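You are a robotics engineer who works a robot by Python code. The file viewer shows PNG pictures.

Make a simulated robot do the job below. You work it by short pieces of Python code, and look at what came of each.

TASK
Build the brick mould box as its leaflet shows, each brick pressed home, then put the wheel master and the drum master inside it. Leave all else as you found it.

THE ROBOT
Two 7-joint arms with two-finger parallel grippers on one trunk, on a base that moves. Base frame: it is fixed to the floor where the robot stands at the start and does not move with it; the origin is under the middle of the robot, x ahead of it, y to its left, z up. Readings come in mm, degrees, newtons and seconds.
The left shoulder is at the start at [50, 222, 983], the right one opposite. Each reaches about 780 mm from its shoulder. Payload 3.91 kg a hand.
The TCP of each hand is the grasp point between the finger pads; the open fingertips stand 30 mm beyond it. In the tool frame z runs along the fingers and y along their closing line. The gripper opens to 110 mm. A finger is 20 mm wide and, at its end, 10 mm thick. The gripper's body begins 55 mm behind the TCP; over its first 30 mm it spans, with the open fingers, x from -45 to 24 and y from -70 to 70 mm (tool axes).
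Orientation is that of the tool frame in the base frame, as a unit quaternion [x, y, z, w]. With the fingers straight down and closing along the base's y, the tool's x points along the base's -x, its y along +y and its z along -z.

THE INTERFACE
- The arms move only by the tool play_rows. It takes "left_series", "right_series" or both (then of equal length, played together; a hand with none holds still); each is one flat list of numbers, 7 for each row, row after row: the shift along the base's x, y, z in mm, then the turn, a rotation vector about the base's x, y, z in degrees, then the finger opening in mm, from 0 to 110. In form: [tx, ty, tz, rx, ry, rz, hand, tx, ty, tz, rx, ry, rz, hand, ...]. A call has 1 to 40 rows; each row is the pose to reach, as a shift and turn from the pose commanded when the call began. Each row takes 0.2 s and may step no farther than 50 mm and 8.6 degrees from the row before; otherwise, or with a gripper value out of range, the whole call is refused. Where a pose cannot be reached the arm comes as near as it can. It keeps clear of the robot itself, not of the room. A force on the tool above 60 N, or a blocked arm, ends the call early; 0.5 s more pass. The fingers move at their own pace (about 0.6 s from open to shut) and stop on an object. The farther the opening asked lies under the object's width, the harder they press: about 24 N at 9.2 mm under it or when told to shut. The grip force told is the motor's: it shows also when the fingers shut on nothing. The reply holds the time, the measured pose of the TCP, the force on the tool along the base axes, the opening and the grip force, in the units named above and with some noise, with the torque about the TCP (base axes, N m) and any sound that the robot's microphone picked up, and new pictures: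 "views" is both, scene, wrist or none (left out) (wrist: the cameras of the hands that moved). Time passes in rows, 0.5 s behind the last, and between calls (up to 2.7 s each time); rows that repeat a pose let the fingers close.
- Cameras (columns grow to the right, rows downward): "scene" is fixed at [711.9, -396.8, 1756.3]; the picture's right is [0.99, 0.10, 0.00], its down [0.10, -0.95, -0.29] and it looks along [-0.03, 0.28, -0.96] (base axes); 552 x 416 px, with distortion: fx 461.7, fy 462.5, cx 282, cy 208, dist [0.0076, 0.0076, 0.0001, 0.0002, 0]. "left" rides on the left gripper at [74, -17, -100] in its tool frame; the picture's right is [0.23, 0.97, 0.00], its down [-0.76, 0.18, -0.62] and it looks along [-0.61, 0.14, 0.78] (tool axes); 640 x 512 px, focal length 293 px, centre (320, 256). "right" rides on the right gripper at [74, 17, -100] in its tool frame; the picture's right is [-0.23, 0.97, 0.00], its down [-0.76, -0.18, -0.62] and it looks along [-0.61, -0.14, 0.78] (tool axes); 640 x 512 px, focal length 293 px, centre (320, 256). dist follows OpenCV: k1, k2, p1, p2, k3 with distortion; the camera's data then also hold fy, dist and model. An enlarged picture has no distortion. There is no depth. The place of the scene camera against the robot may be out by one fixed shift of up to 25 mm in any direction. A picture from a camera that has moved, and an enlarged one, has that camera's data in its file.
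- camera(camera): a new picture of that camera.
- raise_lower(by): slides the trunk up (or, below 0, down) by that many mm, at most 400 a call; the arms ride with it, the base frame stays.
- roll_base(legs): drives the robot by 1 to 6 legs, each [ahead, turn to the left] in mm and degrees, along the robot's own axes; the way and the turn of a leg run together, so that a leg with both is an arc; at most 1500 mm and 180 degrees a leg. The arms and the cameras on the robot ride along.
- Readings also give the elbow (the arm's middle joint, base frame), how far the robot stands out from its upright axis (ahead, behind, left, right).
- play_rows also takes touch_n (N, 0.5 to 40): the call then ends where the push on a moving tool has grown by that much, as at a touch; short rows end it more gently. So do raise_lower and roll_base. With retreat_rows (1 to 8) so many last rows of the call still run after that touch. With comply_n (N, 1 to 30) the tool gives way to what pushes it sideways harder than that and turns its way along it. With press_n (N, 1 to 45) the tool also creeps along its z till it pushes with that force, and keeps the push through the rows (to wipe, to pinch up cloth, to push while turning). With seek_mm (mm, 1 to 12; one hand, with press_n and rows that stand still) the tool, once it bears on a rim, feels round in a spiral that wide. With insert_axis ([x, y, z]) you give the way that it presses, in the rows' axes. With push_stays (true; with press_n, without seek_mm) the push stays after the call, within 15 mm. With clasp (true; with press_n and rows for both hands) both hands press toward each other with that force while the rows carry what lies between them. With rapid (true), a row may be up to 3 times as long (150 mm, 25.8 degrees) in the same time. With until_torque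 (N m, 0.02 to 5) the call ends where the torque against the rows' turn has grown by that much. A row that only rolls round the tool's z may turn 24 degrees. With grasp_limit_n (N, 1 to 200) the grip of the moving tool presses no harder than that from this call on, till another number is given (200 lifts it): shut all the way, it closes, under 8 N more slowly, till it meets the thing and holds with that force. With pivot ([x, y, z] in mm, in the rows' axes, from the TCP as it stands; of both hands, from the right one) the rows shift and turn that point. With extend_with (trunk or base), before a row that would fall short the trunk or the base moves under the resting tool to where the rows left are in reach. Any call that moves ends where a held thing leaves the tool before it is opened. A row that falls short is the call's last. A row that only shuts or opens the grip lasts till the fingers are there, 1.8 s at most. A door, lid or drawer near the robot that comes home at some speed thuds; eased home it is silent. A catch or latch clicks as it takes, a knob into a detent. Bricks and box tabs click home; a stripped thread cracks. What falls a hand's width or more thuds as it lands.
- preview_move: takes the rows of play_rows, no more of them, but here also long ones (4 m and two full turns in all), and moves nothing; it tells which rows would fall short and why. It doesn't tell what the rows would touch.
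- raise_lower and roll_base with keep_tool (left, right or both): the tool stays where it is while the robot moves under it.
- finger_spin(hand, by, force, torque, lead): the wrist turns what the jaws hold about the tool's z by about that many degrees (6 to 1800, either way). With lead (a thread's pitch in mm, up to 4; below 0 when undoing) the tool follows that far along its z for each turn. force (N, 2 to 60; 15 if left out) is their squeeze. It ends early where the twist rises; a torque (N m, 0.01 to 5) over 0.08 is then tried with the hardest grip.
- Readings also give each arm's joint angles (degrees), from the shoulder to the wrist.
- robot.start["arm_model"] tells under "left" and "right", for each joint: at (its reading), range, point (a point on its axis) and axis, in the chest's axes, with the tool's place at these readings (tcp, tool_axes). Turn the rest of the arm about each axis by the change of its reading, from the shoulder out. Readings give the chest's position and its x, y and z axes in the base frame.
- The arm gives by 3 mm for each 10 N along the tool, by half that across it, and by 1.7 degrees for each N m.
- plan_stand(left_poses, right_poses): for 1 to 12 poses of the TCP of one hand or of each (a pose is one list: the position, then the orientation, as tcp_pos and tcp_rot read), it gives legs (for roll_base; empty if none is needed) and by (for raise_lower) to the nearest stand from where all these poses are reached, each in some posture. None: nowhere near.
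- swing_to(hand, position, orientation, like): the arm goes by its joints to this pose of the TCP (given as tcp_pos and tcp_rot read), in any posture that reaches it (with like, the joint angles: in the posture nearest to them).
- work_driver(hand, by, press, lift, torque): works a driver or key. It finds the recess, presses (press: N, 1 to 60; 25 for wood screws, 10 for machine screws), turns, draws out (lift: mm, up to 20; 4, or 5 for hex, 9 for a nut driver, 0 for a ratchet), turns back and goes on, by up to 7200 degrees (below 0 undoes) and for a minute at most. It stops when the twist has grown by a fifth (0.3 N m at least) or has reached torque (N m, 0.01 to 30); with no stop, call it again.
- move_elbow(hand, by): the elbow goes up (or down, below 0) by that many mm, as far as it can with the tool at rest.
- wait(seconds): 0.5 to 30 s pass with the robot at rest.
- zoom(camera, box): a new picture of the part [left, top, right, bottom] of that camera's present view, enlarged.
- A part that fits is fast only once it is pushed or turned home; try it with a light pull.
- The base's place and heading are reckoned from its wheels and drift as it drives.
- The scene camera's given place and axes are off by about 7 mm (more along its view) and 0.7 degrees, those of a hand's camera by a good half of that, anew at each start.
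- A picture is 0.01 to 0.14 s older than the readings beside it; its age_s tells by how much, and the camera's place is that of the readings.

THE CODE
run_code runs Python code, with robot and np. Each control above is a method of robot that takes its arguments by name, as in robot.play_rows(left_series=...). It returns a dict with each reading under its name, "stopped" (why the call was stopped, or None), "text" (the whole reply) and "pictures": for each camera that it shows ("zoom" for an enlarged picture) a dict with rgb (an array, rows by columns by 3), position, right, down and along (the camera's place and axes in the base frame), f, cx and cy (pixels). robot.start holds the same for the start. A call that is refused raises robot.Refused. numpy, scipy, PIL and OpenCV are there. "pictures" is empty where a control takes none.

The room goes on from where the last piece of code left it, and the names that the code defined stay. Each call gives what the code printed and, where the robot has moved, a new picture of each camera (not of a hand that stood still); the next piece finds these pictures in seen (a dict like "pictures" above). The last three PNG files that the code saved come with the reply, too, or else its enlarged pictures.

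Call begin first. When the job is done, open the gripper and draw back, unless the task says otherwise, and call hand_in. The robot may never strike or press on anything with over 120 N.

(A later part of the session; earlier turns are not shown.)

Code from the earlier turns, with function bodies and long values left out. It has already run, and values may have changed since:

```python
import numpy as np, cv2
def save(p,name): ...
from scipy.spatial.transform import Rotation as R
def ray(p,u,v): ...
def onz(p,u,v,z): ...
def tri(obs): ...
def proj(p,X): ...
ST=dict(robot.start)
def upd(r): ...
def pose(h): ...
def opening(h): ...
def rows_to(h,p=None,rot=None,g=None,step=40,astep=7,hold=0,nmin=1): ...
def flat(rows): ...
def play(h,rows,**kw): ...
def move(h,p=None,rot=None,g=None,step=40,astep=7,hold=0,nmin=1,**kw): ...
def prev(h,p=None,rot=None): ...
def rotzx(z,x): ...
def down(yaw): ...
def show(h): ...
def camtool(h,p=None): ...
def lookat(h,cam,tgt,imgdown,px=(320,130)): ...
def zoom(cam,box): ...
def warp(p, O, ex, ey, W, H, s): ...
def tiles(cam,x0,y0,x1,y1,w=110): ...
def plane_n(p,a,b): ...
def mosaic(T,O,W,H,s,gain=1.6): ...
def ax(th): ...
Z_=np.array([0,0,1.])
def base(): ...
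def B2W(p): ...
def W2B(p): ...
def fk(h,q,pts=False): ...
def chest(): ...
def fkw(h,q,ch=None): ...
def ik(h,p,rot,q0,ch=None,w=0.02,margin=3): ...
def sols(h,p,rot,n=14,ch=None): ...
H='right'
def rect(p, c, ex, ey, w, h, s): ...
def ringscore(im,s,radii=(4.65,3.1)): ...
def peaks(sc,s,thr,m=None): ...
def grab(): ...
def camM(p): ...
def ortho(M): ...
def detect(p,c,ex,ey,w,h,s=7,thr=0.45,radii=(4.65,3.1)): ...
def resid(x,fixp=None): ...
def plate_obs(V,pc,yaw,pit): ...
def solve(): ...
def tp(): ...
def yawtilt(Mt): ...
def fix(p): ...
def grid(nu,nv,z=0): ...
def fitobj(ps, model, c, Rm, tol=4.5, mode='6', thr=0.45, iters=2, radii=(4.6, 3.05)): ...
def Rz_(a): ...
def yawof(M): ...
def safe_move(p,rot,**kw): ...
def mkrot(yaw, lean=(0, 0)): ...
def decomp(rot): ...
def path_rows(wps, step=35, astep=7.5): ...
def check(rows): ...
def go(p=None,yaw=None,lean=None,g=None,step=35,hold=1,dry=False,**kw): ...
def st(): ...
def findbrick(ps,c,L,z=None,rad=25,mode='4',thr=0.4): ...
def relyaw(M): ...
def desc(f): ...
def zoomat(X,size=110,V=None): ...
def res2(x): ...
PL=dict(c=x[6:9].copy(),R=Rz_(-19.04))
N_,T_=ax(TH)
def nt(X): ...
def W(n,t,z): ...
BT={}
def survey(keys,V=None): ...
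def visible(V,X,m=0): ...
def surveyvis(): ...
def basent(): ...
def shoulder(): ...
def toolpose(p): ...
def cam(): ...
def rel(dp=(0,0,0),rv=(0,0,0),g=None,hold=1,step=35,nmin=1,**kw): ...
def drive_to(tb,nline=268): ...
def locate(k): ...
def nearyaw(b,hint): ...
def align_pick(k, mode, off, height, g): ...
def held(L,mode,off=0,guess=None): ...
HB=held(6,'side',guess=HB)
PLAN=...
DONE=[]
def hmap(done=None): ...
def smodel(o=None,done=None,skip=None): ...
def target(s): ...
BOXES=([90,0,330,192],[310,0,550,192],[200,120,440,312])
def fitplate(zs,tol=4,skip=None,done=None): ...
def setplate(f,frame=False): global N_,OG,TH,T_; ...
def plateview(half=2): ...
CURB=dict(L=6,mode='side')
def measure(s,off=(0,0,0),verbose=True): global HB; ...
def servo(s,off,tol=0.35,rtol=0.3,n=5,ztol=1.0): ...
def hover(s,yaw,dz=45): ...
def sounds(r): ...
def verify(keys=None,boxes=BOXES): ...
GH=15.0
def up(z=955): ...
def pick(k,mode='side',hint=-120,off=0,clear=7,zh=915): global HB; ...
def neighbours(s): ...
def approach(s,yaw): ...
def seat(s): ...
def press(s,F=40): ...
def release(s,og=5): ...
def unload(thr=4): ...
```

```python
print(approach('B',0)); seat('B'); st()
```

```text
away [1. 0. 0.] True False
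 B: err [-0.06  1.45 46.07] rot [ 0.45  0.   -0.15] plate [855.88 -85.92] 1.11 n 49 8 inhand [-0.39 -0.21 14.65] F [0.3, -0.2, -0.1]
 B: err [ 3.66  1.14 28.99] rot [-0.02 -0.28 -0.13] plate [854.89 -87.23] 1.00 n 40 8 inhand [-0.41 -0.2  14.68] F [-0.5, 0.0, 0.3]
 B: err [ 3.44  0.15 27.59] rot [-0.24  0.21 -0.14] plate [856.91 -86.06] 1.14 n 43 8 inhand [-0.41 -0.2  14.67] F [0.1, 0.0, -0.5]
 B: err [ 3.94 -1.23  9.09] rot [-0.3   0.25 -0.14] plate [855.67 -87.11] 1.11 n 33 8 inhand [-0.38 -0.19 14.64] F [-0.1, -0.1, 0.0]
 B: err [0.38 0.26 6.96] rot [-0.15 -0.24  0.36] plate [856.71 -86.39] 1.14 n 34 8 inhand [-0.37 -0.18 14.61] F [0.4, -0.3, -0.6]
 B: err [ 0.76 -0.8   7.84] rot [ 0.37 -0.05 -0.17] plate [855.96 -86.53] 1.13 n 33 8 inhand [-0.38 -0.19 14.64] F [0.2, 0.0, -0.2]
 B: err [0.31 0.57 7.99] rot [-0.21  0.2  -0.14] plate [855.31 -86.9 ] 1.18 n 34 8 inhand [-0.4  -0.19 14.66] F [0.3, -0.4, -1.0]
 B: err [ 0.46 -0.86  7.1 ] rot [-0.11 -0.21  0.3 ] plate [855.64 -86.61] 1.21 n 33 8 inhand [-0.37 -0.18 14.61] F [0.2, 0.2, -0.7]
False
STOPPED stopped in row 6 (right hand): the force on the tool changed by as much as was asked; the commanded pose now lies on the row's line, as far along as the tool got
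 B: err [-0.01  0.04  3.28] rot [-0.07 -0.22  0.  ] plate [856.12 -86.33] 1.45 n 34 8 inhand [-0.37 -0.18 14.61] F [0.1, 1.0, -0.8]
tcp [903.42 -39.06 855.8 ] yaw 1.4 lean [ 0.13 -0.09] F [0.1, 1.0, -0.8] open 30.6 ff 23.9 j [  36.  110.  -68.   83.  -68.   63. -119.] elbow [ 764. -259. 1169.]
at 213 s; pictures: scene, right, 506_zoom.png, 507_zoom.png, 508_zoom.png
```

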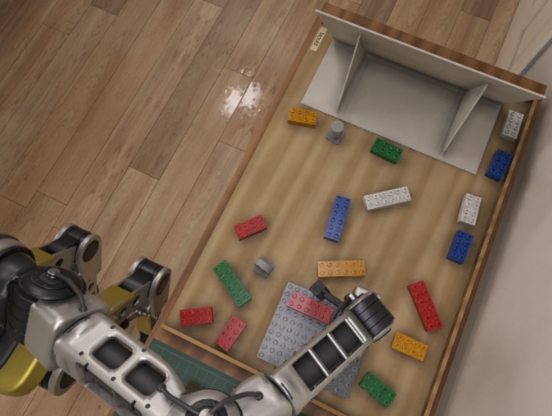

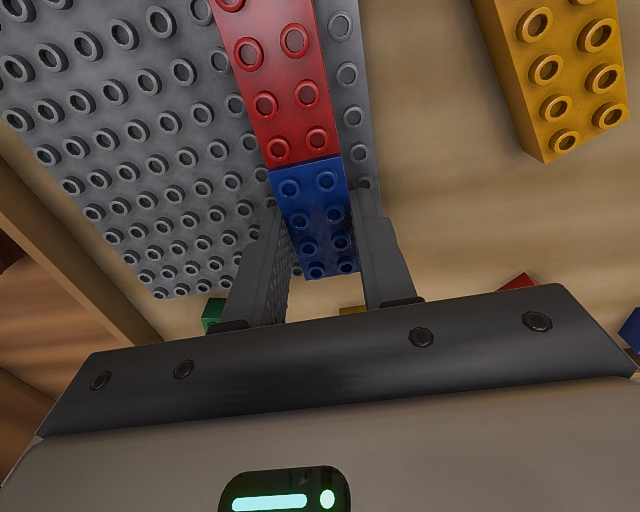

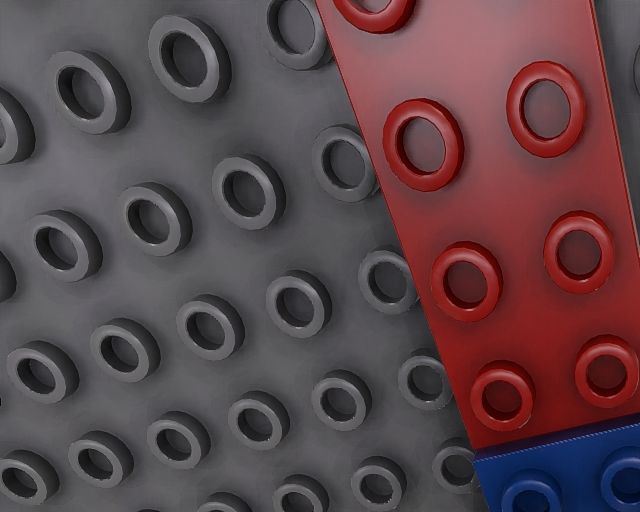

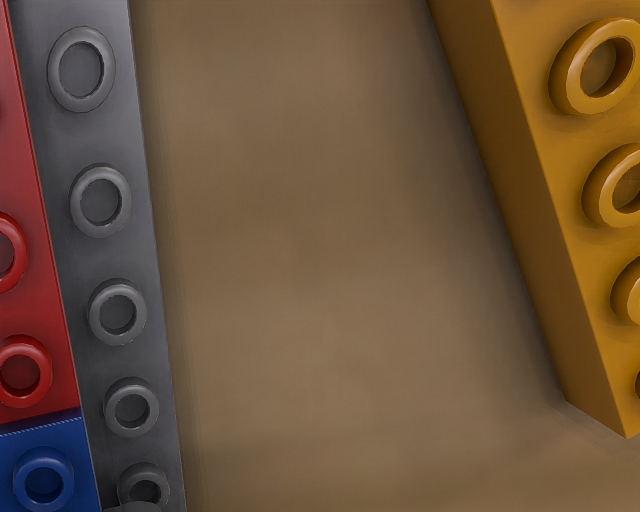

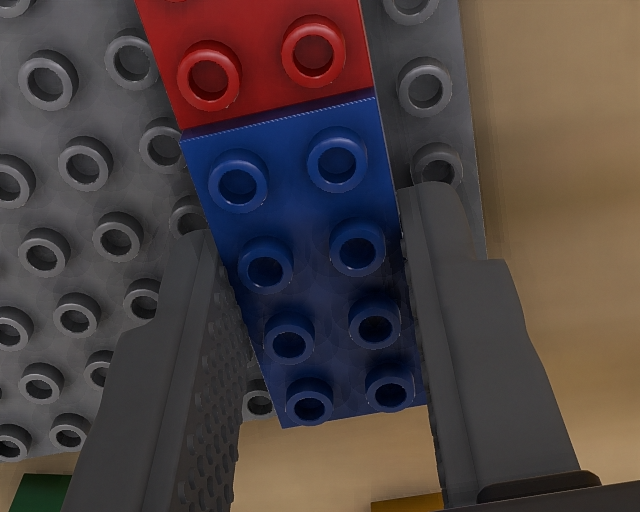

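```python
def servo(s,off,tol=0.55,rtol=0.45,n=5,ztol=1.0):
    for i in range(n):
        dp,rv,e,re=measure(s,off)
        d=e-np.array(off)
        if np.abs(d[:2]).max()<tol and abs(d[2])<ztol and abs(re[2])<rtol and np.abs(re[:2]).max()<0.7: return True
        if i<n-1: rel(dp*(1 if np.linalg.norm(dp)>2.5 else 0.7),rv*0.7 if np.abs(rv).max()>0.42 else (0,0,0),hold=2)
    return False
def finish(s,F=38):
    e,re,snd=press(s,F)
    if abs(e[2])<0.7 and np.abs(re).max()<0.8: release(s); return True
    print('NOT HOME'); return False
def seated(m):
    dp,rv,e,re=m; return e[2]<4.1 and np.abs(e[:2]).max()<0.6
if finish('B',36):
    pick('r4a',hint=-110); st()
    print(approach('C',-90)); print(seated(seat('C'))); st()
```

```text
press ['heard: click'] [-4.9, -1.9, 33.7]
 B: err [ 0.08  0.08 -0.03] rot [-0.06 -0.05 -0.07] plate [856.44 -87.05] 1.54 n 28 8 inhand [-0.11 -0.11 12.06] F [-1.2, -1.0, 1.9]
plate [856.79 -89.3  819.69] yaw 1.1 n=39 rms 0.05 bad 0
   B err [ 0.1   0.05 -0.1 ] rot [-0.01 -0.09 -0.07] n 8
r4a [639.34  57.63 831.02] yaw 48.6 n=8 rms 0.01 bad 0
r4a [639.17  58.62 832.11] yaw 48.6 n=8 rms 0.02 bad 0
r4a [638.87  59.37 832.55] yaw 48.7 n=8 rms 0.03 bad 0
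  residual [0.67 1.25 0.44] [-0.01  0.07  0.2 ]
held [ 0.15 -0.23 14.75] [-0.09 -0.38 -0.23] n 8 rms 0.04 open 30.5 ff 24.5
tcp [638.67  58.3  956.9 ] yaw -131.7 lean [0.09 0.06] F [-0.2, -0.2, 0.0] open 30.5 ff 23.9 j [ -4. 131. -12. 121. -58.  58.  60.] elbow [ 703. -184. 1292.]
away [ 0. -1.  0.] True False
 C: err [ 0.27  0.16 48.59] rot [-0.43  0.02  0.31] plate [855.45 -89.61] 0.98 n 52 8 inhand [ 0.27 -0.18 14.71] F [0.1, 0.1, -0.6]
 C: err [ 0.78 -4.47 27.  ] rot [ 0.05 -0.03  0.05] plate [855.24 -89.12] 1.05 n 43 8 inhand [ 0.3  -0.18 14.67] F [0.7, -0.5, 0.0]
 C: err [ 2.37 -4.29  9.09] rot [-0.02  0.04  0.07] plate [855.56 -88.53] 0.99 n 45 8 inhand [ 0.28 -0.19 14.69] F [0.6, 0.3, -0.6]
 C: err [ 0.23 -0.74  7.05] rot [-0.04  0.1   0.12] plate [855.79 -88.69] 0.98 n 45 8 inhand [ 0.28 -0.2  14.71] F [1.1, -0.3, 0.7]
True
STOPPED stopped in row 5 (right hand): the force on the tool changed by as much as was asked; the commanded pose now lies on the row's line, as far along as the tool got
 C: err [ 0.04 -0.05  3.3 ] rot [-0.03  0.09  0.  ] plate [856.52 -88.46] 1.09 n 41 8 inhand [ 0.29 -0.19 14.69] F [0.6, -0.1, 0.1]
True
tcp [792.57 -91.6  856.  ] yaw -89.2 lean [-0.15  0.38] F [0.6, -0.1, 0.1] open 30.5 ff 23.7 j [ 34. 126. -75. 116. -73.  48. -13.] elbow [ 732. -304. 1232.]
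at 240 s; pictures: scene, right, 564_zoom.png, 565_zoom.png, 566_zoom.png
```

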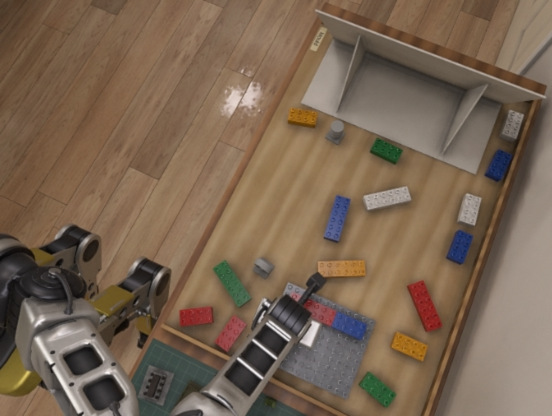

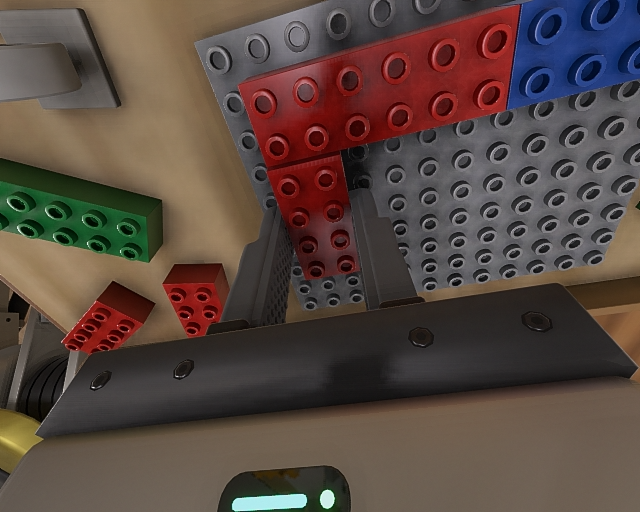

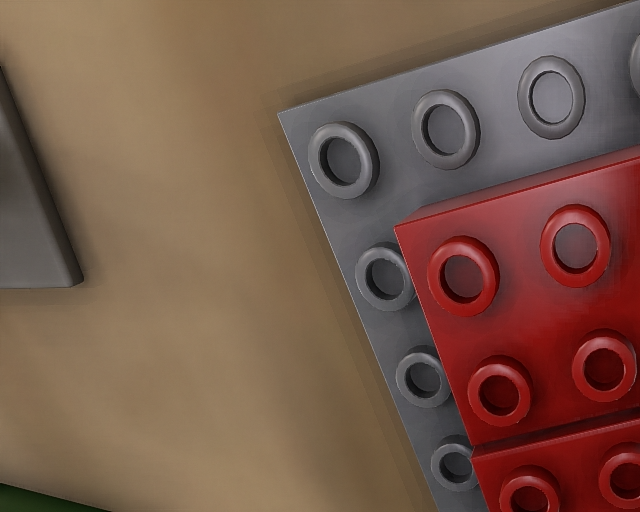

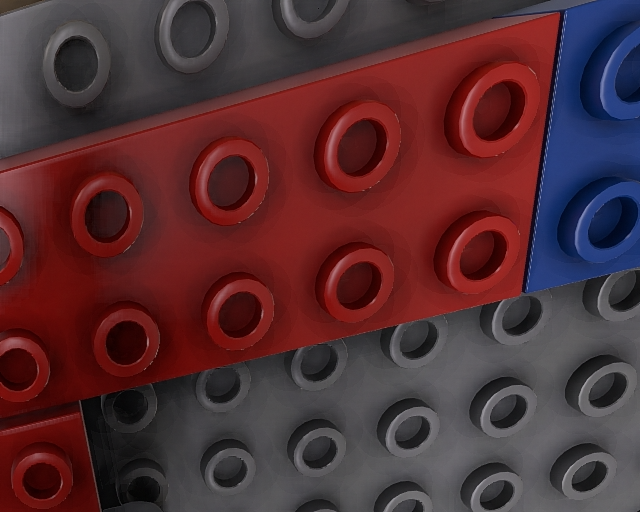

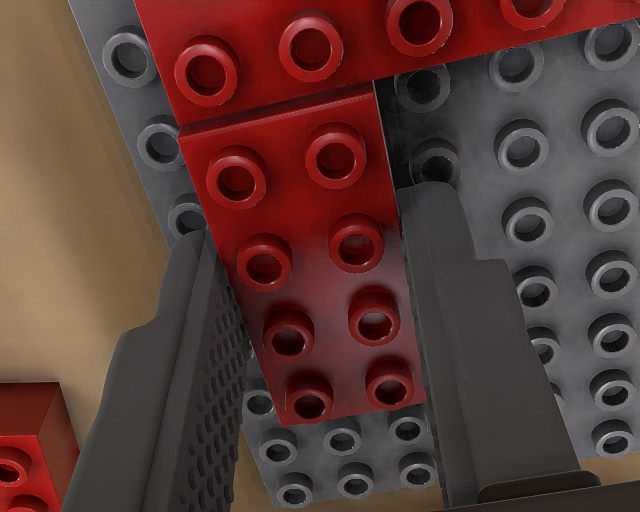

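```python
if finish('C',36):
    pick('r4c',hint=-100,off=13.5,clear=5); st()
    print(approach('D',0)); print(seated(seat('D'))); st()
```

```text
press ['heard: click'] [-3.5, -3.2, 33.4]
 C: err [ 0.04  0.05 -0.08] rot [-0.2  -0.01 -0.03] plate [856.72 -88.73] 1.11 n 34 8 inhand [ 0.07 -0.16 12.15] F [0.1, 0.2, 1.7]
plate [854.31 -87.85 819.7 ] yaw 1.0 n=39 rms 0.06 bad 0
   C err [ 0.04 -0.03 -0.22] rot [-0.17 -0.09 -0.01] n 8
r4c [ 697.71 -150.31  832.63] yaw 79.2 n=8 rms 0.02 bad 0
r4c [ 698.49 -149.98  833.28] yaw 79.1 n=8 rms 0.02 bad 0
r4c [ 697.85 -149.71  831.83] yaw 79.1 n=8 rms 0.03 bad 0
  residual [-1.3   0.91  1.06] [0.02 0.06 0.04]
held [13.45 -0.22 15.07] [ 0.09 -0.25 -0.15] n 8 rms 0.02 open 30.6 ff 24.3
tcp [ 696.09 -163.99  957.2 ] yaw -100.9 lean [0.15 0.17] F [-0.3, -1.2, -0.6] open 30.6 ff 24.2 j [ 79. 147. -75. 142. -77.  88.   8.] elbow [ 661. -452. 1154.]
away [ 0. -1.  0.] True False
 D: err [-1.74  0.42 48.06] rot [-0.09 -0.52 -0.01] plate [856.08 -89.61] 1.05 n 53 8 inhand [13.53 -0.14 14.93] F [0.6, -0.7, -0.1]
 D: err [ 0.5  -2.52 28.25] rot [-0.35 -0.04  0.03] plate [856.78 -88.35] 1.00 n 44 8 inhand [13.52 -0.15 14.95] F [-0.9, 0.5, -1.0]
 D: err [ 0.74 -2.55 10.17] rot [-0.29 -0.   -0.05] plate [855.99 -87.96] 1.01 n 31 8 inhand [13.55 -0.14 14.91] F [-0.8, -0.5, 0.1]
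 D: err [ 0.79 -0.26  7.7 ] rot [-0.24 -0.   -0.  ] plate [856.56 -88.47] 1.00 n 37 8 inhand [13.56 -0.13 14.89] F [0.3, -0.3, 0.5]
 D: err [-0.14 -0.68  7.66] rot [-0.23 -0.01 -0.02] plate [855.66 -89.51] 1.14 n 37 8 inhand [13.55 -0.13 14.9 ] F [0.7, 0.1, -0.8]
True
STOPPED stopped in row 5 (right hand): the force on the tool changed by as much as was asked; the commanded pose now lies on the row's line, as far along as the tool got
 D: err [-0.12 -0.77  4.34] rot [-0.25 -0.04 -0.03] plate [855.22 -88.85] 1.12 n 31 8 inhand [13.56 -0.13 14.9 ] F [0.0, 0.1, 0.6]
False
tcp [ 821.36 -138.85  859.  ] yaw 0.9 lean [-0.41 -0.31] F [0.0, 0.1, 0.6] open 30.6 ff 24.3 j [  88.  131. -101.  112.  -93.   78. -109.] elbow [ 714. -399. 1107.]
at 265 s; pictures: scene, right, 624_zoom.png, 625_zoom.png, 626_zoom.png
```

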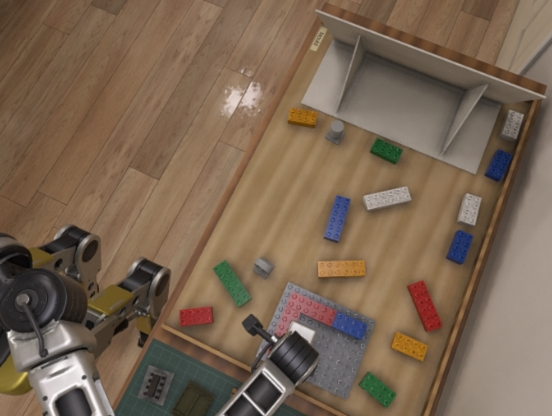

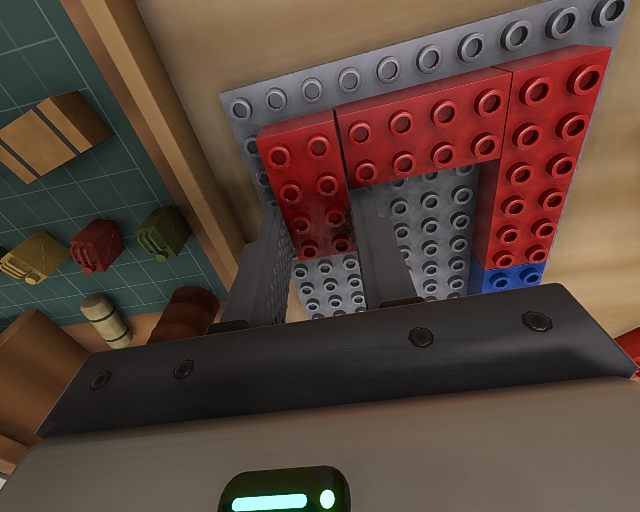

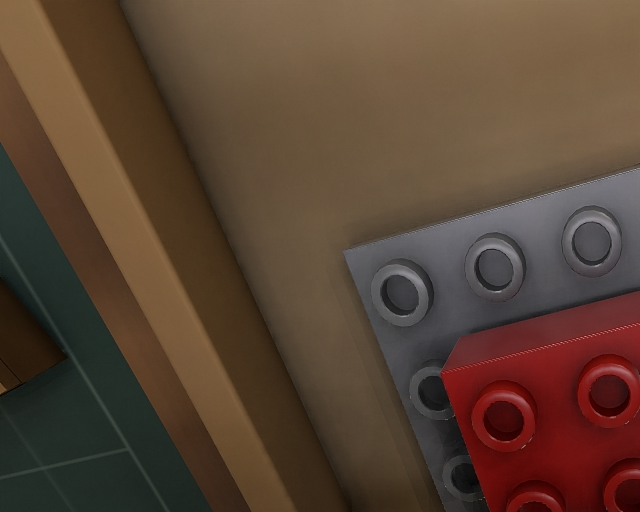

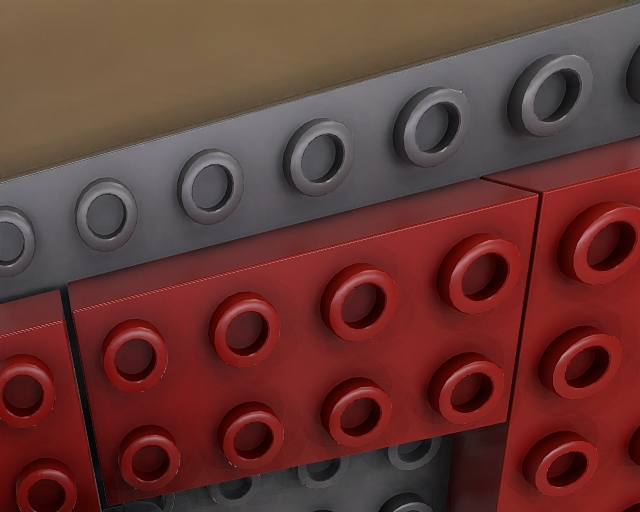

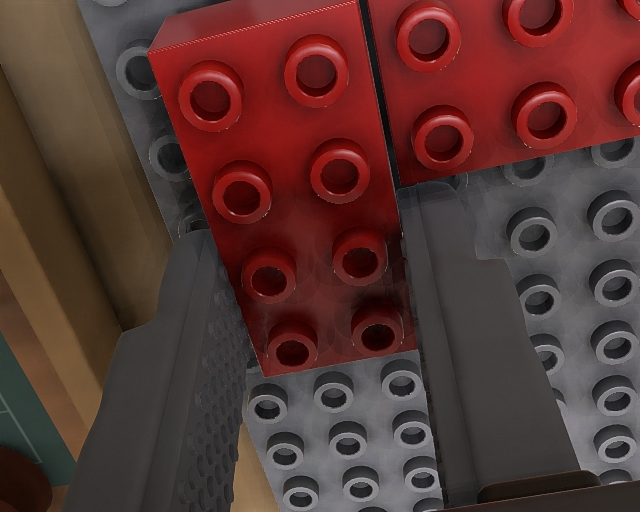

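```python
def seat2(s,first=True):
    m=seat(s) if first else measure(s)
    for i in range(4):
        if seated(m): return True
        dp,rv,e,re=m
        if np.abs(e[:2]).max()>3 or e[2]>8: return False
        rel([dp[0],dp[1],0.6],rv*0.7 if abs(rv[2])>0.4 else (0,0,0),hold=2)
        rel([0,0,-4.5],nmin=4,hold=1,touch_n=4); m=measure(s)
    return seated(m)
ok=seat2('D',False); print(ok)
if ok:
    r=play(H,[[0,0,0,0,0,0,0]]*6,press_n=15); print(sounds(r),r[H+'_contact_force'],r[H+'_torque']); measure('D')
```

```text
D: err [-0.11 -0.77  4.33] rot [-0.27 -0.05 -0.02] plate [855.22 -88.85] 1.12 n 31 8 inhand [13.55 -0.13 14.91] F [0.0, 0.1, 0.6]
STOPPED stopped in row 3 (right hand): the force on the tool changed by as much as was asked; the commanded pose now lies on the row's line, as far along as the tool got
 D: err [0.13 0.16 3.42] rot [-0.26 -0.03  0.05] plate [855.59 -89.16] 0.96 n 34 8 inhand [13.56 -0.13 14.88] F [-0.5, -0.6, 0.5]
True
["right joints allow a turn about the tool's z of: [280.0, -60.0]", 'stops so far: 2'] [-0.3, -2.0, 15.4] [0.03, 0.13, 0.0]
 D: err [0.14 0.15 2.92] rot [-0.22 -0.01  0.06] plate [855.61 -89.16] 0.95 n 34 8 inhand [13.55 -0.14 14.91] F [-0.3, -2.0, 15.4]
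at 268 s; pictures: scene, 637_zoom.png, 638_zoom.png, 639_zoom.png
```

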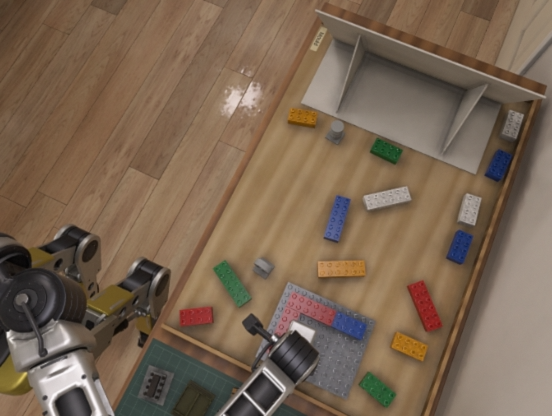

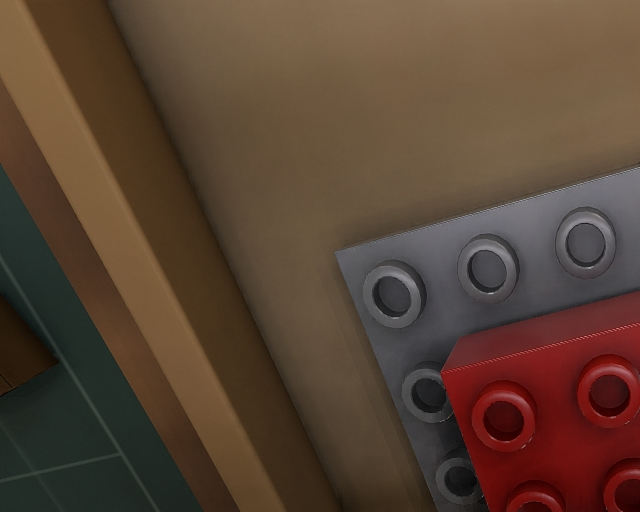

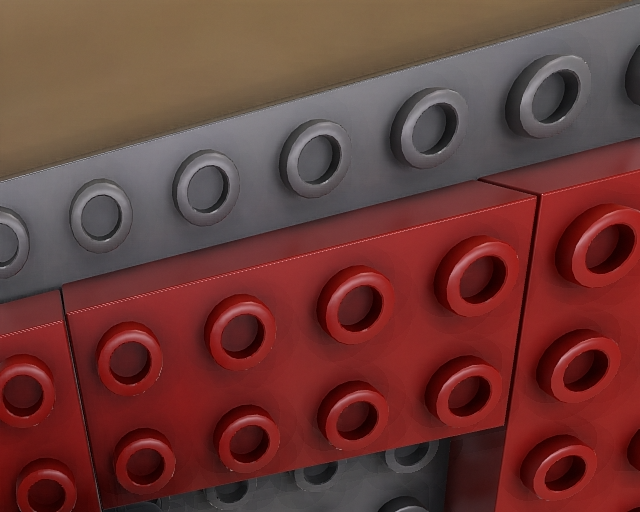

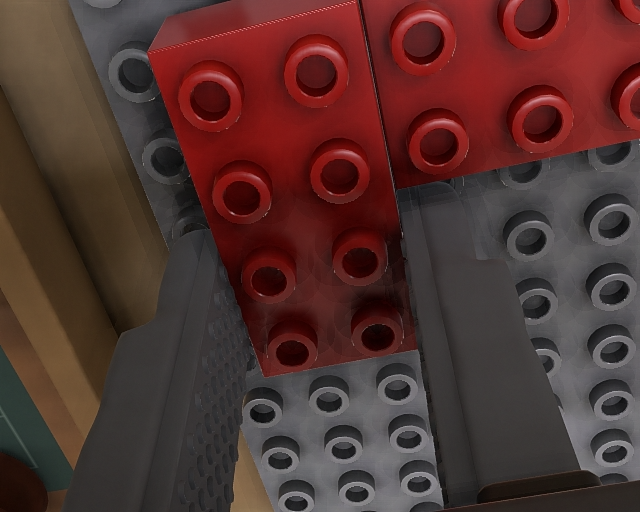

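```python
def transit(tb,yaw=None,nline=255):
    up(); s=shoulder(); b,h=basent(); d=tb-b[1]
    lo=max(s[1]+70,-170,-170-d); hi=min(280,280-d)
    t=float(np.clip(s[1]+110,lo,max(lo,hi)))
    go(W(780,t,965),yaw,(0,0),hold=0); drive_to(tb,nline); st()
if finish('D',34):
    setplate(PL|{},True)
    transit(130,-60)
    go(W(1010,202,930),0,(18,0),g=74); st(); f,z=locate('b4b'); f,z=locate('w4b')
```

```text
press ['heard: click'] [-1.9, -3.6, 31.1]
 D: err [ 0.07  0.02 -0.1 ] rot [ 0.09 -0.21  0.05] plate [854.78 -87.81] 0.81 n 27 8 inhand [13.49 -0.17 12.52] F [0.5, -0.1, 1.5]
plate [855.18 -89.09 818.78] yaw 1.0 n=36 rms 0.06 bad 0
   D err [ 0.08  0.02 -0.14] rot [ 0.11 -0.3   0.08] n 7
base (array([246.13, 134.36]), np.float64(91.10418976481071)) None shoulder [ 471.29  187.31 1103.33]
tcp [777.65 284.89 964.9 ] yaw -60.1 lean [ 0.11 -0.04] F [-0.7, -1.1, -0.6] open 41.6 ff 0.0 j [ 80. 132. -76. 120. -81.  92. -40.] elbow [ 706.    6. 1141.]
tcp [1010.02  202.15  929.4 ] yaw -0.1 lean [18.17 -0.29] F [-0.1, -0.4, -0.1] open 73.3 ff 0.1 j [  83.  127.  -88.   78.  -98.   74. -136.] elbow [ 722.   28. 1125.]
b4b [1049.78  210.39  831.54] yaw 89.1 n=8 rms 0.01 bad 0
w4b [1042.89  294.41  831.85] yaw -85.0 n=8 rms 0.02 bad 0
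at 282 s; pictures: scene, right, left, 651_zoom.png, 659_zoom.png, 661_zoom.png
```

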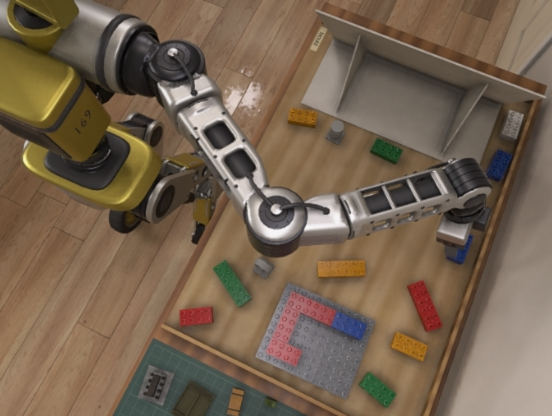

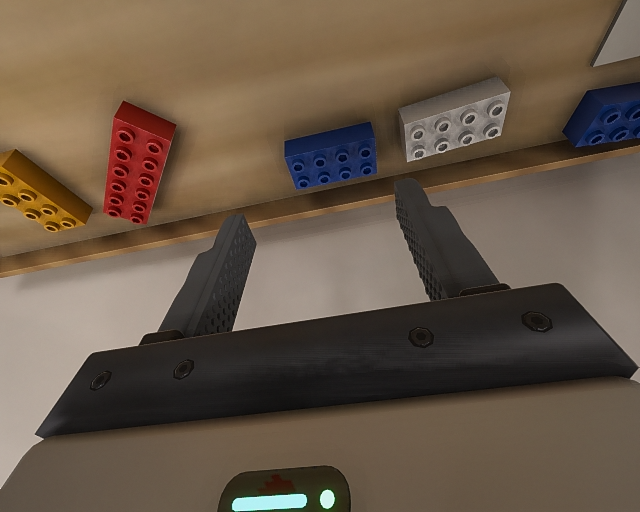

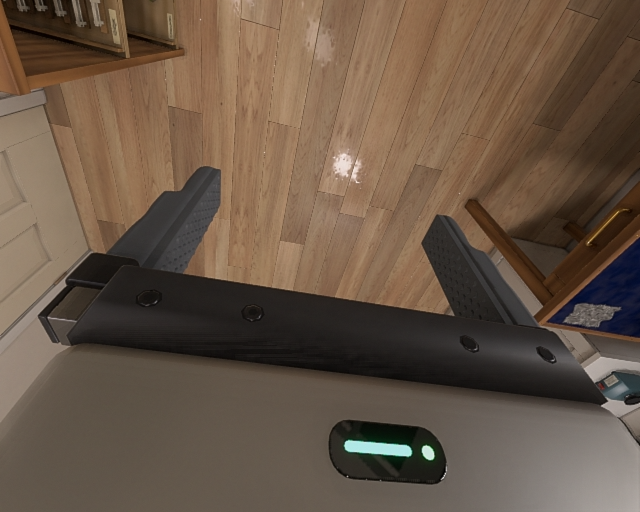

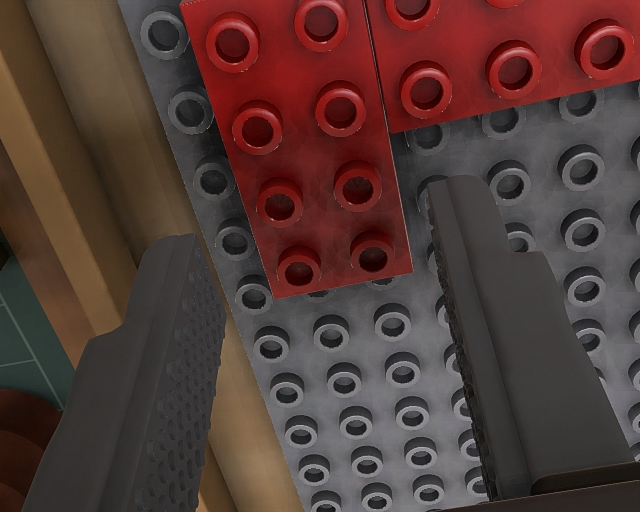

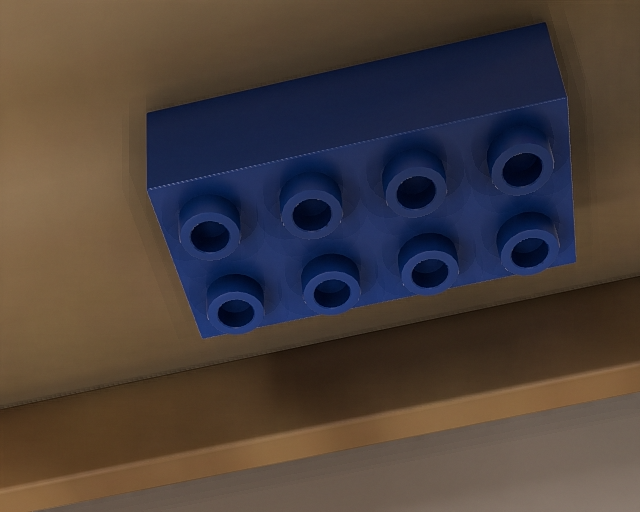

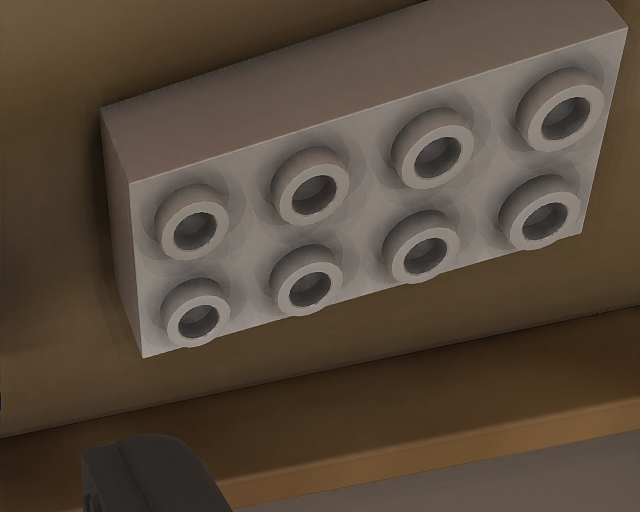

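```python
def leanrot(y,lean,sgn=1):
    d=np.array([np.cos(np.radians(y)),np.sin(np.radians(y))])*lean*sgn
    return mkrot(y,d),d
def align_lean(k,mode,lean,sgn,back):
    f,z=locate(k); P,Mt=toolpose(z)
    y0,_=decomp(R.from_matrix(Mt)); y=nearyaw(relyaw(f['R'])+(90 if mode=='end' else 0),y0)
    want,_=leanrot(y,lean,sgn); zt=want.as_matrix()[:,2]
    tgt=f['c']-11.5*Z_-25*zt+back*Z_
    return tgt-P,np.degrees((want*R.from_matrix(Mt).inv()).as_rotvec())
def lean_pick(k,lean=18,sgn=1,g=72,mode='end'):
    dp,rv=align_lean(k,mode,lean,sgn,24); rel(dp,rv,g=g,hold=2)
    dp,rv=align_lean(k,mode,lean,sgn,0); print(dp,rv)
    if np.linalg.norm(dp[:2])>0.8: rel([dp[0],dp[1],0],rv)
    r=rel([0,0,dp[2]],nmin=5,touch_n=4)
    if r['stopped']: raise RuntimeError('touched on the way down')
    dp,rv=align_lean(k,mode,lean,sgn,0); print('residual',dp,rv)
    rel(g=0,hold=3); st()
    p,r0=pose(H); y,l=decomp(r0); G=dict(d=nt(p)-BT[k]['p'],z=p[2],yaw=y,lean=l,byaw=BT[k]['yaw'])
    rel([0,0,40],nmin=2); return G
def lean_put(k,G,n,t,dyaw=0,g=76,zt=None):
    Rr=Rz_(dyaw)[:2,:2]; d=Rr@G['d'][:2]; l=Rr@G['lean']
    if zt: up(zt)
    z=pose(H)[0][2]
    go(W(n+d[0],t+d[1],z),G['yaw']+dyaw,l,hold=0); go(W(n+d[0],t+d[1],G['z']+9))
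    r=rel([0,0,-14],nmin=7,touch_n=2.5); st()
    rel(g=g,hold=2); rel([0,0,45],nmin=2)
    BT[k].update(p=np.array([n,t,832.]),yaw=G['byaw']+dyaw); locate(k)
G_=lean_pick('b4b')
```

```text
b4b [1049.74  210.39  831.57] yaw 89.1 n=8 rms 0.02 bad 0
b4b [1050.99  209.61  831.65] yaw 89.2 n=8 rms 0.02 bad 0
[ -1.11  -0.73 -24.76] [ 0.25  0.12 -0.29]
b4b [1049.89  210.16  832.06] yaw 89.1 n=8 rms 0.02 bad 0
residual [-0.21 -0.34  1.14] [-0.37  0.1   0.17]
tcp [1044.03  209.34  843.2 ] yaw -1.1 lean [17.85 -0.04] F [-0.6, 0.4, -0.1] open 62.8 ff 23.8 j [  91.  118. -108.   63.  -94.   61. -140.] elbow [ 744.   68. 1094.]
at 288 s; pictures: scene, right, 664_zoom.png, 667_zoom.png, 671_zoom.png
```

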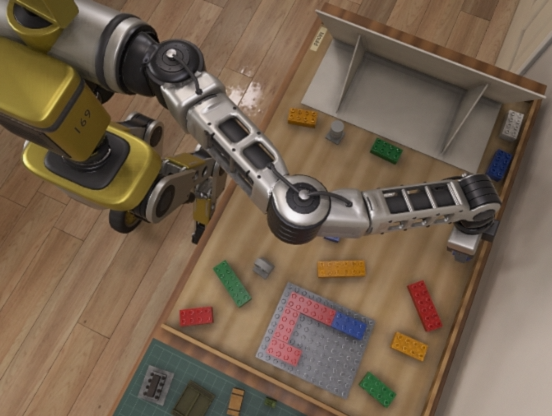

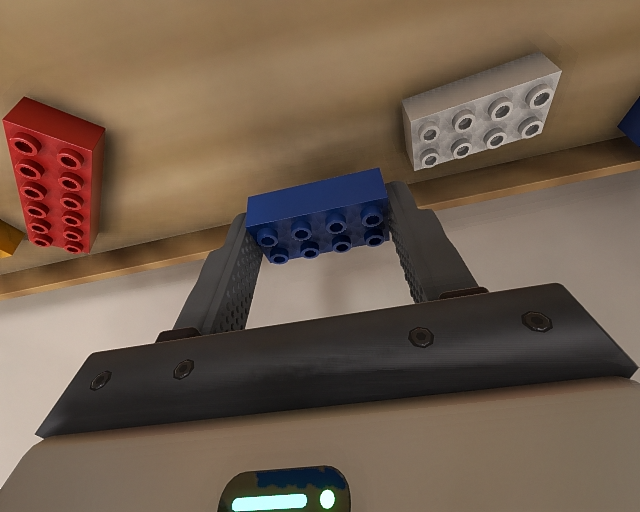

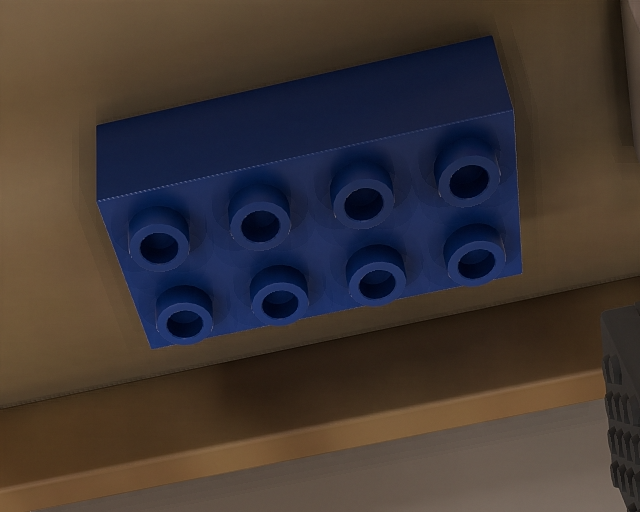

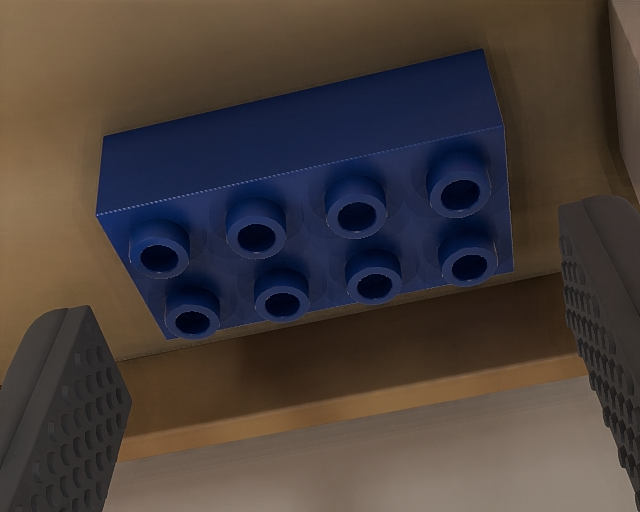

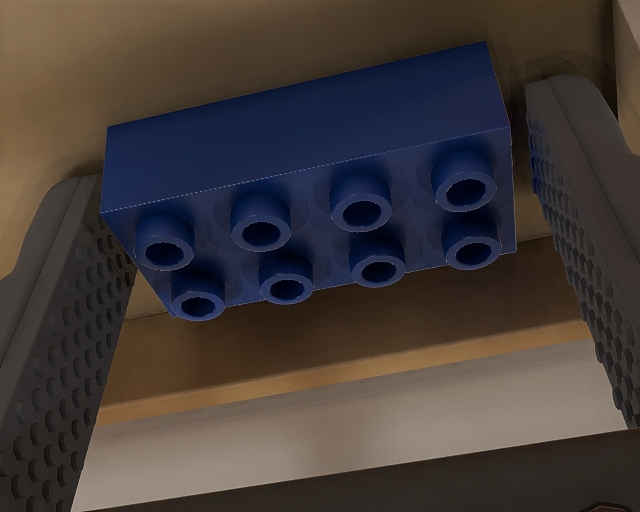

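```python
lean_put('b4b',G_,930,125)
go(W(1005,294,915),5,(18,1),g=76)
G_=lean_pick('w4b',g=76)
lean_put('w4b',G_,985,195)
```

```text
STOPPED stopped in row 7 (right hand): the force on the tool changed by as much as was asked; the commanded pose now lies on the row's line, as far along as the tool got
tcp [924.5  122.41 843.3 ] yaw -1.1 lean [17.85 -0.04] F [-0.4, -0.2, 0.7] open 62.8 ff 23.8 j [  65.  141. -109.  100.  -91.   40. -127.] elbow [ 673.  -12. 1191.]
b4b [932.95 123.15 832.26] yaw 89.1 n=8 rms 0.02 bad 0
w4b [1044.49  294.75  832.34] yaw -85.0 n=8 rms 0.01 bad 0
w4b [1043.92  294.62  832.32] yaw -84.9 n=8 rms 0.01 bad 0
[  1.18   0.12 -24.59] [0.35 0.34 0.19]
w4b [1044.48  294.    831.03] yaw -85.0 n=8 rms 0.02 bad 0
residual [-0.67  0.44  0.58] [-0.19 -0.19  0.17]
tcp [1036.73  293.18  844.5 ] yaw 4.8 lean [17.69  1.57] F [-0.6, -0.2, 0.5] open 62.7 ff 23.9 j [  58.  107.  -94.   62.  -77.   51. -139.] elbow [ 760.  133. 1140.]
STOPPED stopped in row 8 (right hand): the force on the tool changed by as much as was asked; the commanded pose now lies on the row's line, as far along as the tool got
tcp [977.14 194.21 842.3 ] yaw 4.8 lean [17.69  1.57] F [-0.6, -0.6, 0.1] open 62.7 ff 23.7 j [  60.  127. -104.   86.  -81.   42. -134.] elbow [ 724.   44. 1182.]
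w4b [983.44 196.43 831.87] yaw -84.9 n=8 rms 0.01 bad 0
at 307 s; pictures: scene, right, 690_zoom.png, 694_zoom.png, 705_zoom.png
```

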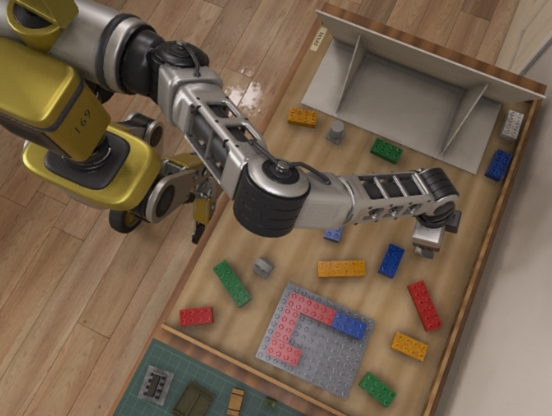

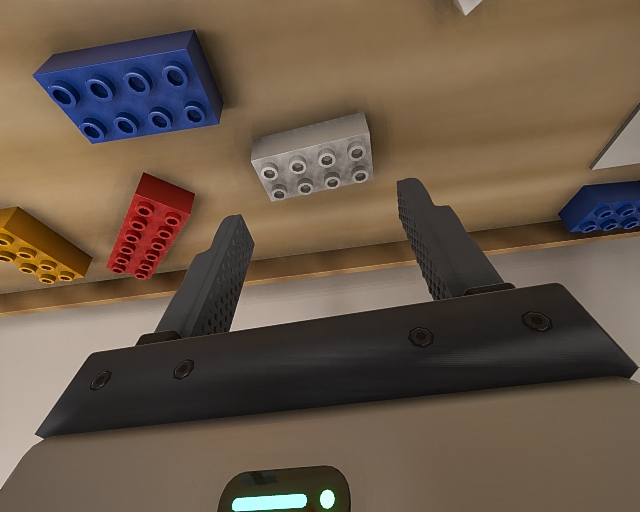

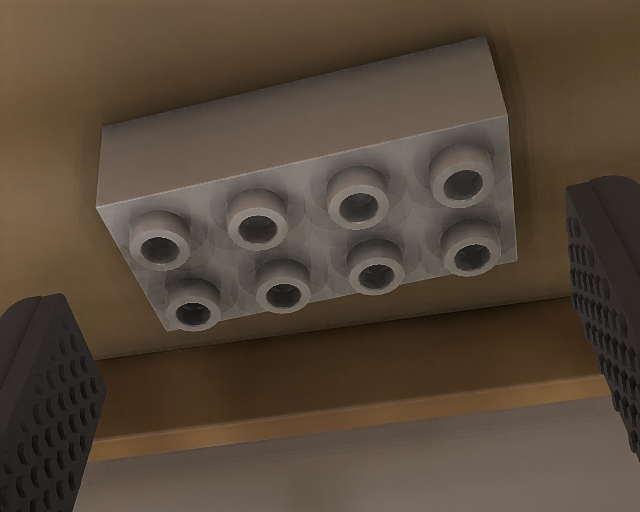

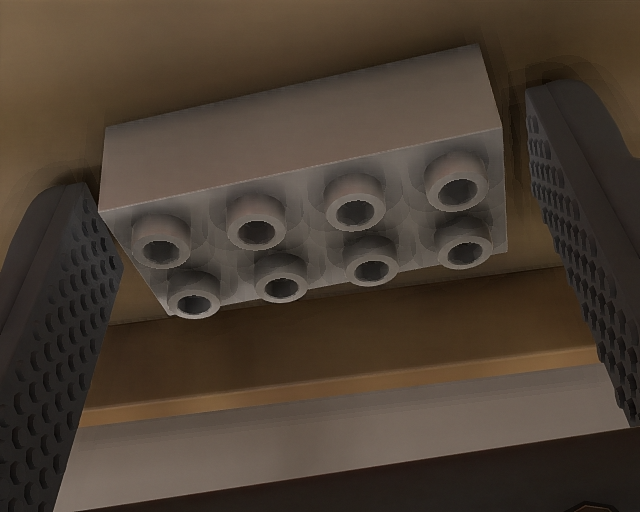

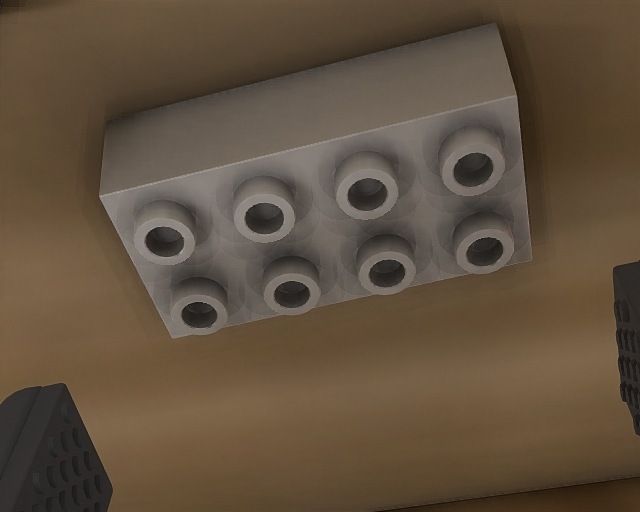

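```python
up(); go(W(900,170,980),-110,(0,0))
go(W(960,230,1000),-110,(20,60)); st(); VA=cam(); save(VA,'a.png')
for k in ('b4a','w4a'): BT[k]['p']=BT[k]['p']+[0,7,0]; locate(k)
go(W(1030,270,900),-110,(25,60)); st(); VB=cam(); save(VB,'b.png')
for k in ('b4a','w4a'): locate(k)
```

```text
tcp [ 960.89  229.68 1000.8 ] yaw -110.0 lean [20.05 60.09] F [0.8, 0.3, 0.3] open 75.7 ff 0.1 j [125. 147. -79.  87. -76.  72. -46.] elbow [654.  -5. 972.]
b4a [1069.57  417.66  832.89] yaw 85.2 n=8 rms 0.03 bad 0
w4a [1067.72  520.28  833.45] yaw -88.5 n=8 rms 0.04 bad 0
tcp [1029.99  268.64  898.9 ] yaw -109.9 lean [25.07 59.86] F [0.1, -1.4, -0.4] open 75.7 ff 0.0 j [139. 139. -94.  66. -81.  63. -66.] elbow [681.  54. 943.]
b4a [1069.1   417.6   831.11] yaw 85.2 n=8 rms 0.01 bad 0
w4a [1067.32  520.75  831.01] yaw -88.5 n=8 rms 0.01 bad 0
at 315 s; pictures: scene, right, a.png, b.png
```

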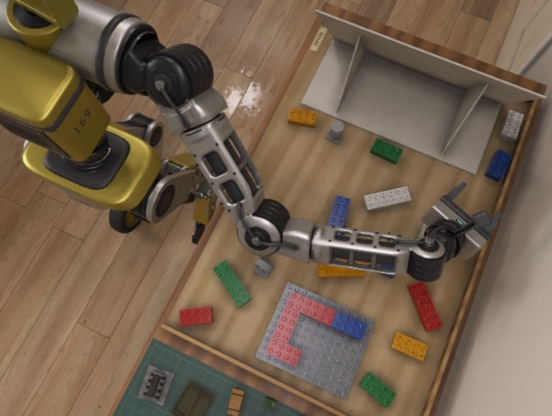

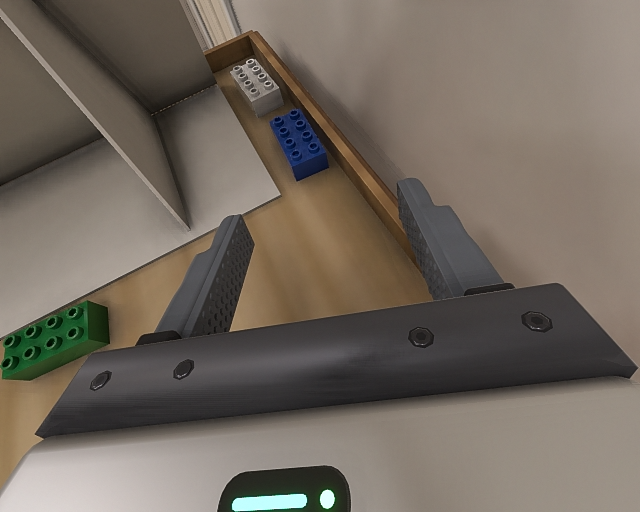

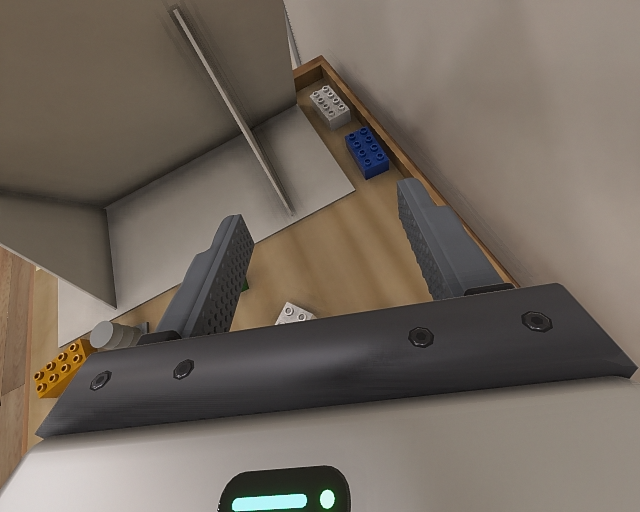

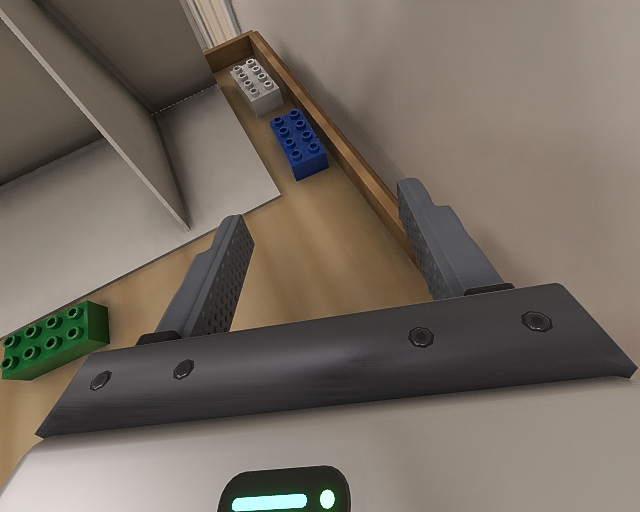

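```python
upd(robot.move_elbow(hand=H,by=130)); st()
for nme,a,b in [('panel foot',(298,103),(217,83)),('plate corner',(356,191),(282,195)),('gusset foot',(293,215),(190,231)),('gusset back',(251,131),(152,114)),('rim top corner',(322,63),(249,37)),('table corner',(322,55),(253,30))]:
    X,e=tri([(VB if False else VA,*a),(VB,*b)]);print(nme,nt(X),e)
# panel's far edge = meeting line of two planes
n1=plane_n(VA,(298,103),(283,0)); n2=plane_n(VB,(217,83),(181,0)); d=np.cross(n1,n2); d/=np.linalg.norm(d)*np.sign(d[2]); print('edge dir',d@N_,d@T_,d[2])
o,dd=ray(VA,175,10); s=(950-nt(o)[0])/(dd@N_); print('gusset top',[nt(o+dd*s) for s in (200,215,230)])
print('rim floor',nt(onz(VB,400,239,808)),nt(onz(VB,415,262,808)), nt(onz(VA,323,77,809)))
```

```text
tcp [1030.06  268.45  899.2 ] yaw -109.9 lean [25.09 59.65] F [-0.3, 0.4, 0.3] open 75.7 ff 0.1 j [  99.  132. -115.   65.  -14.   39.  -92.] elbow [ 712.   10. 1070.]
panel foot [1034.66  569.91  813.43] [1.3, 1.3]
plate corner [1033.59  380.22  809.95] [0.2, 0.2]
gusset foot [950.61 389.61 813.47] [1.2, 1.2]
gusset back [953.02 563.63 815.65] [0.3, 0.3]
rim top corner [1096.46  610.12  823.78] [2.7, 2.7]
table corner [1111.43  648.1   811.36] [2.5, 2.5]
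edge dir 0.016305334884527314 -0.44598982854336533 0.8948894953513328
gusset top [array([ 953.68,  359.59, 1046.38]), array([ 953.1 ,  373.8 , 1041.61]), array([ 952.53,  388.01, 1036.84])]
rim floor [1093.42  291.8   808.  ] [1091.72  270.65  808.  ] [1093.12  603.31  809.  ]
at 317 s; pictures: scene
```

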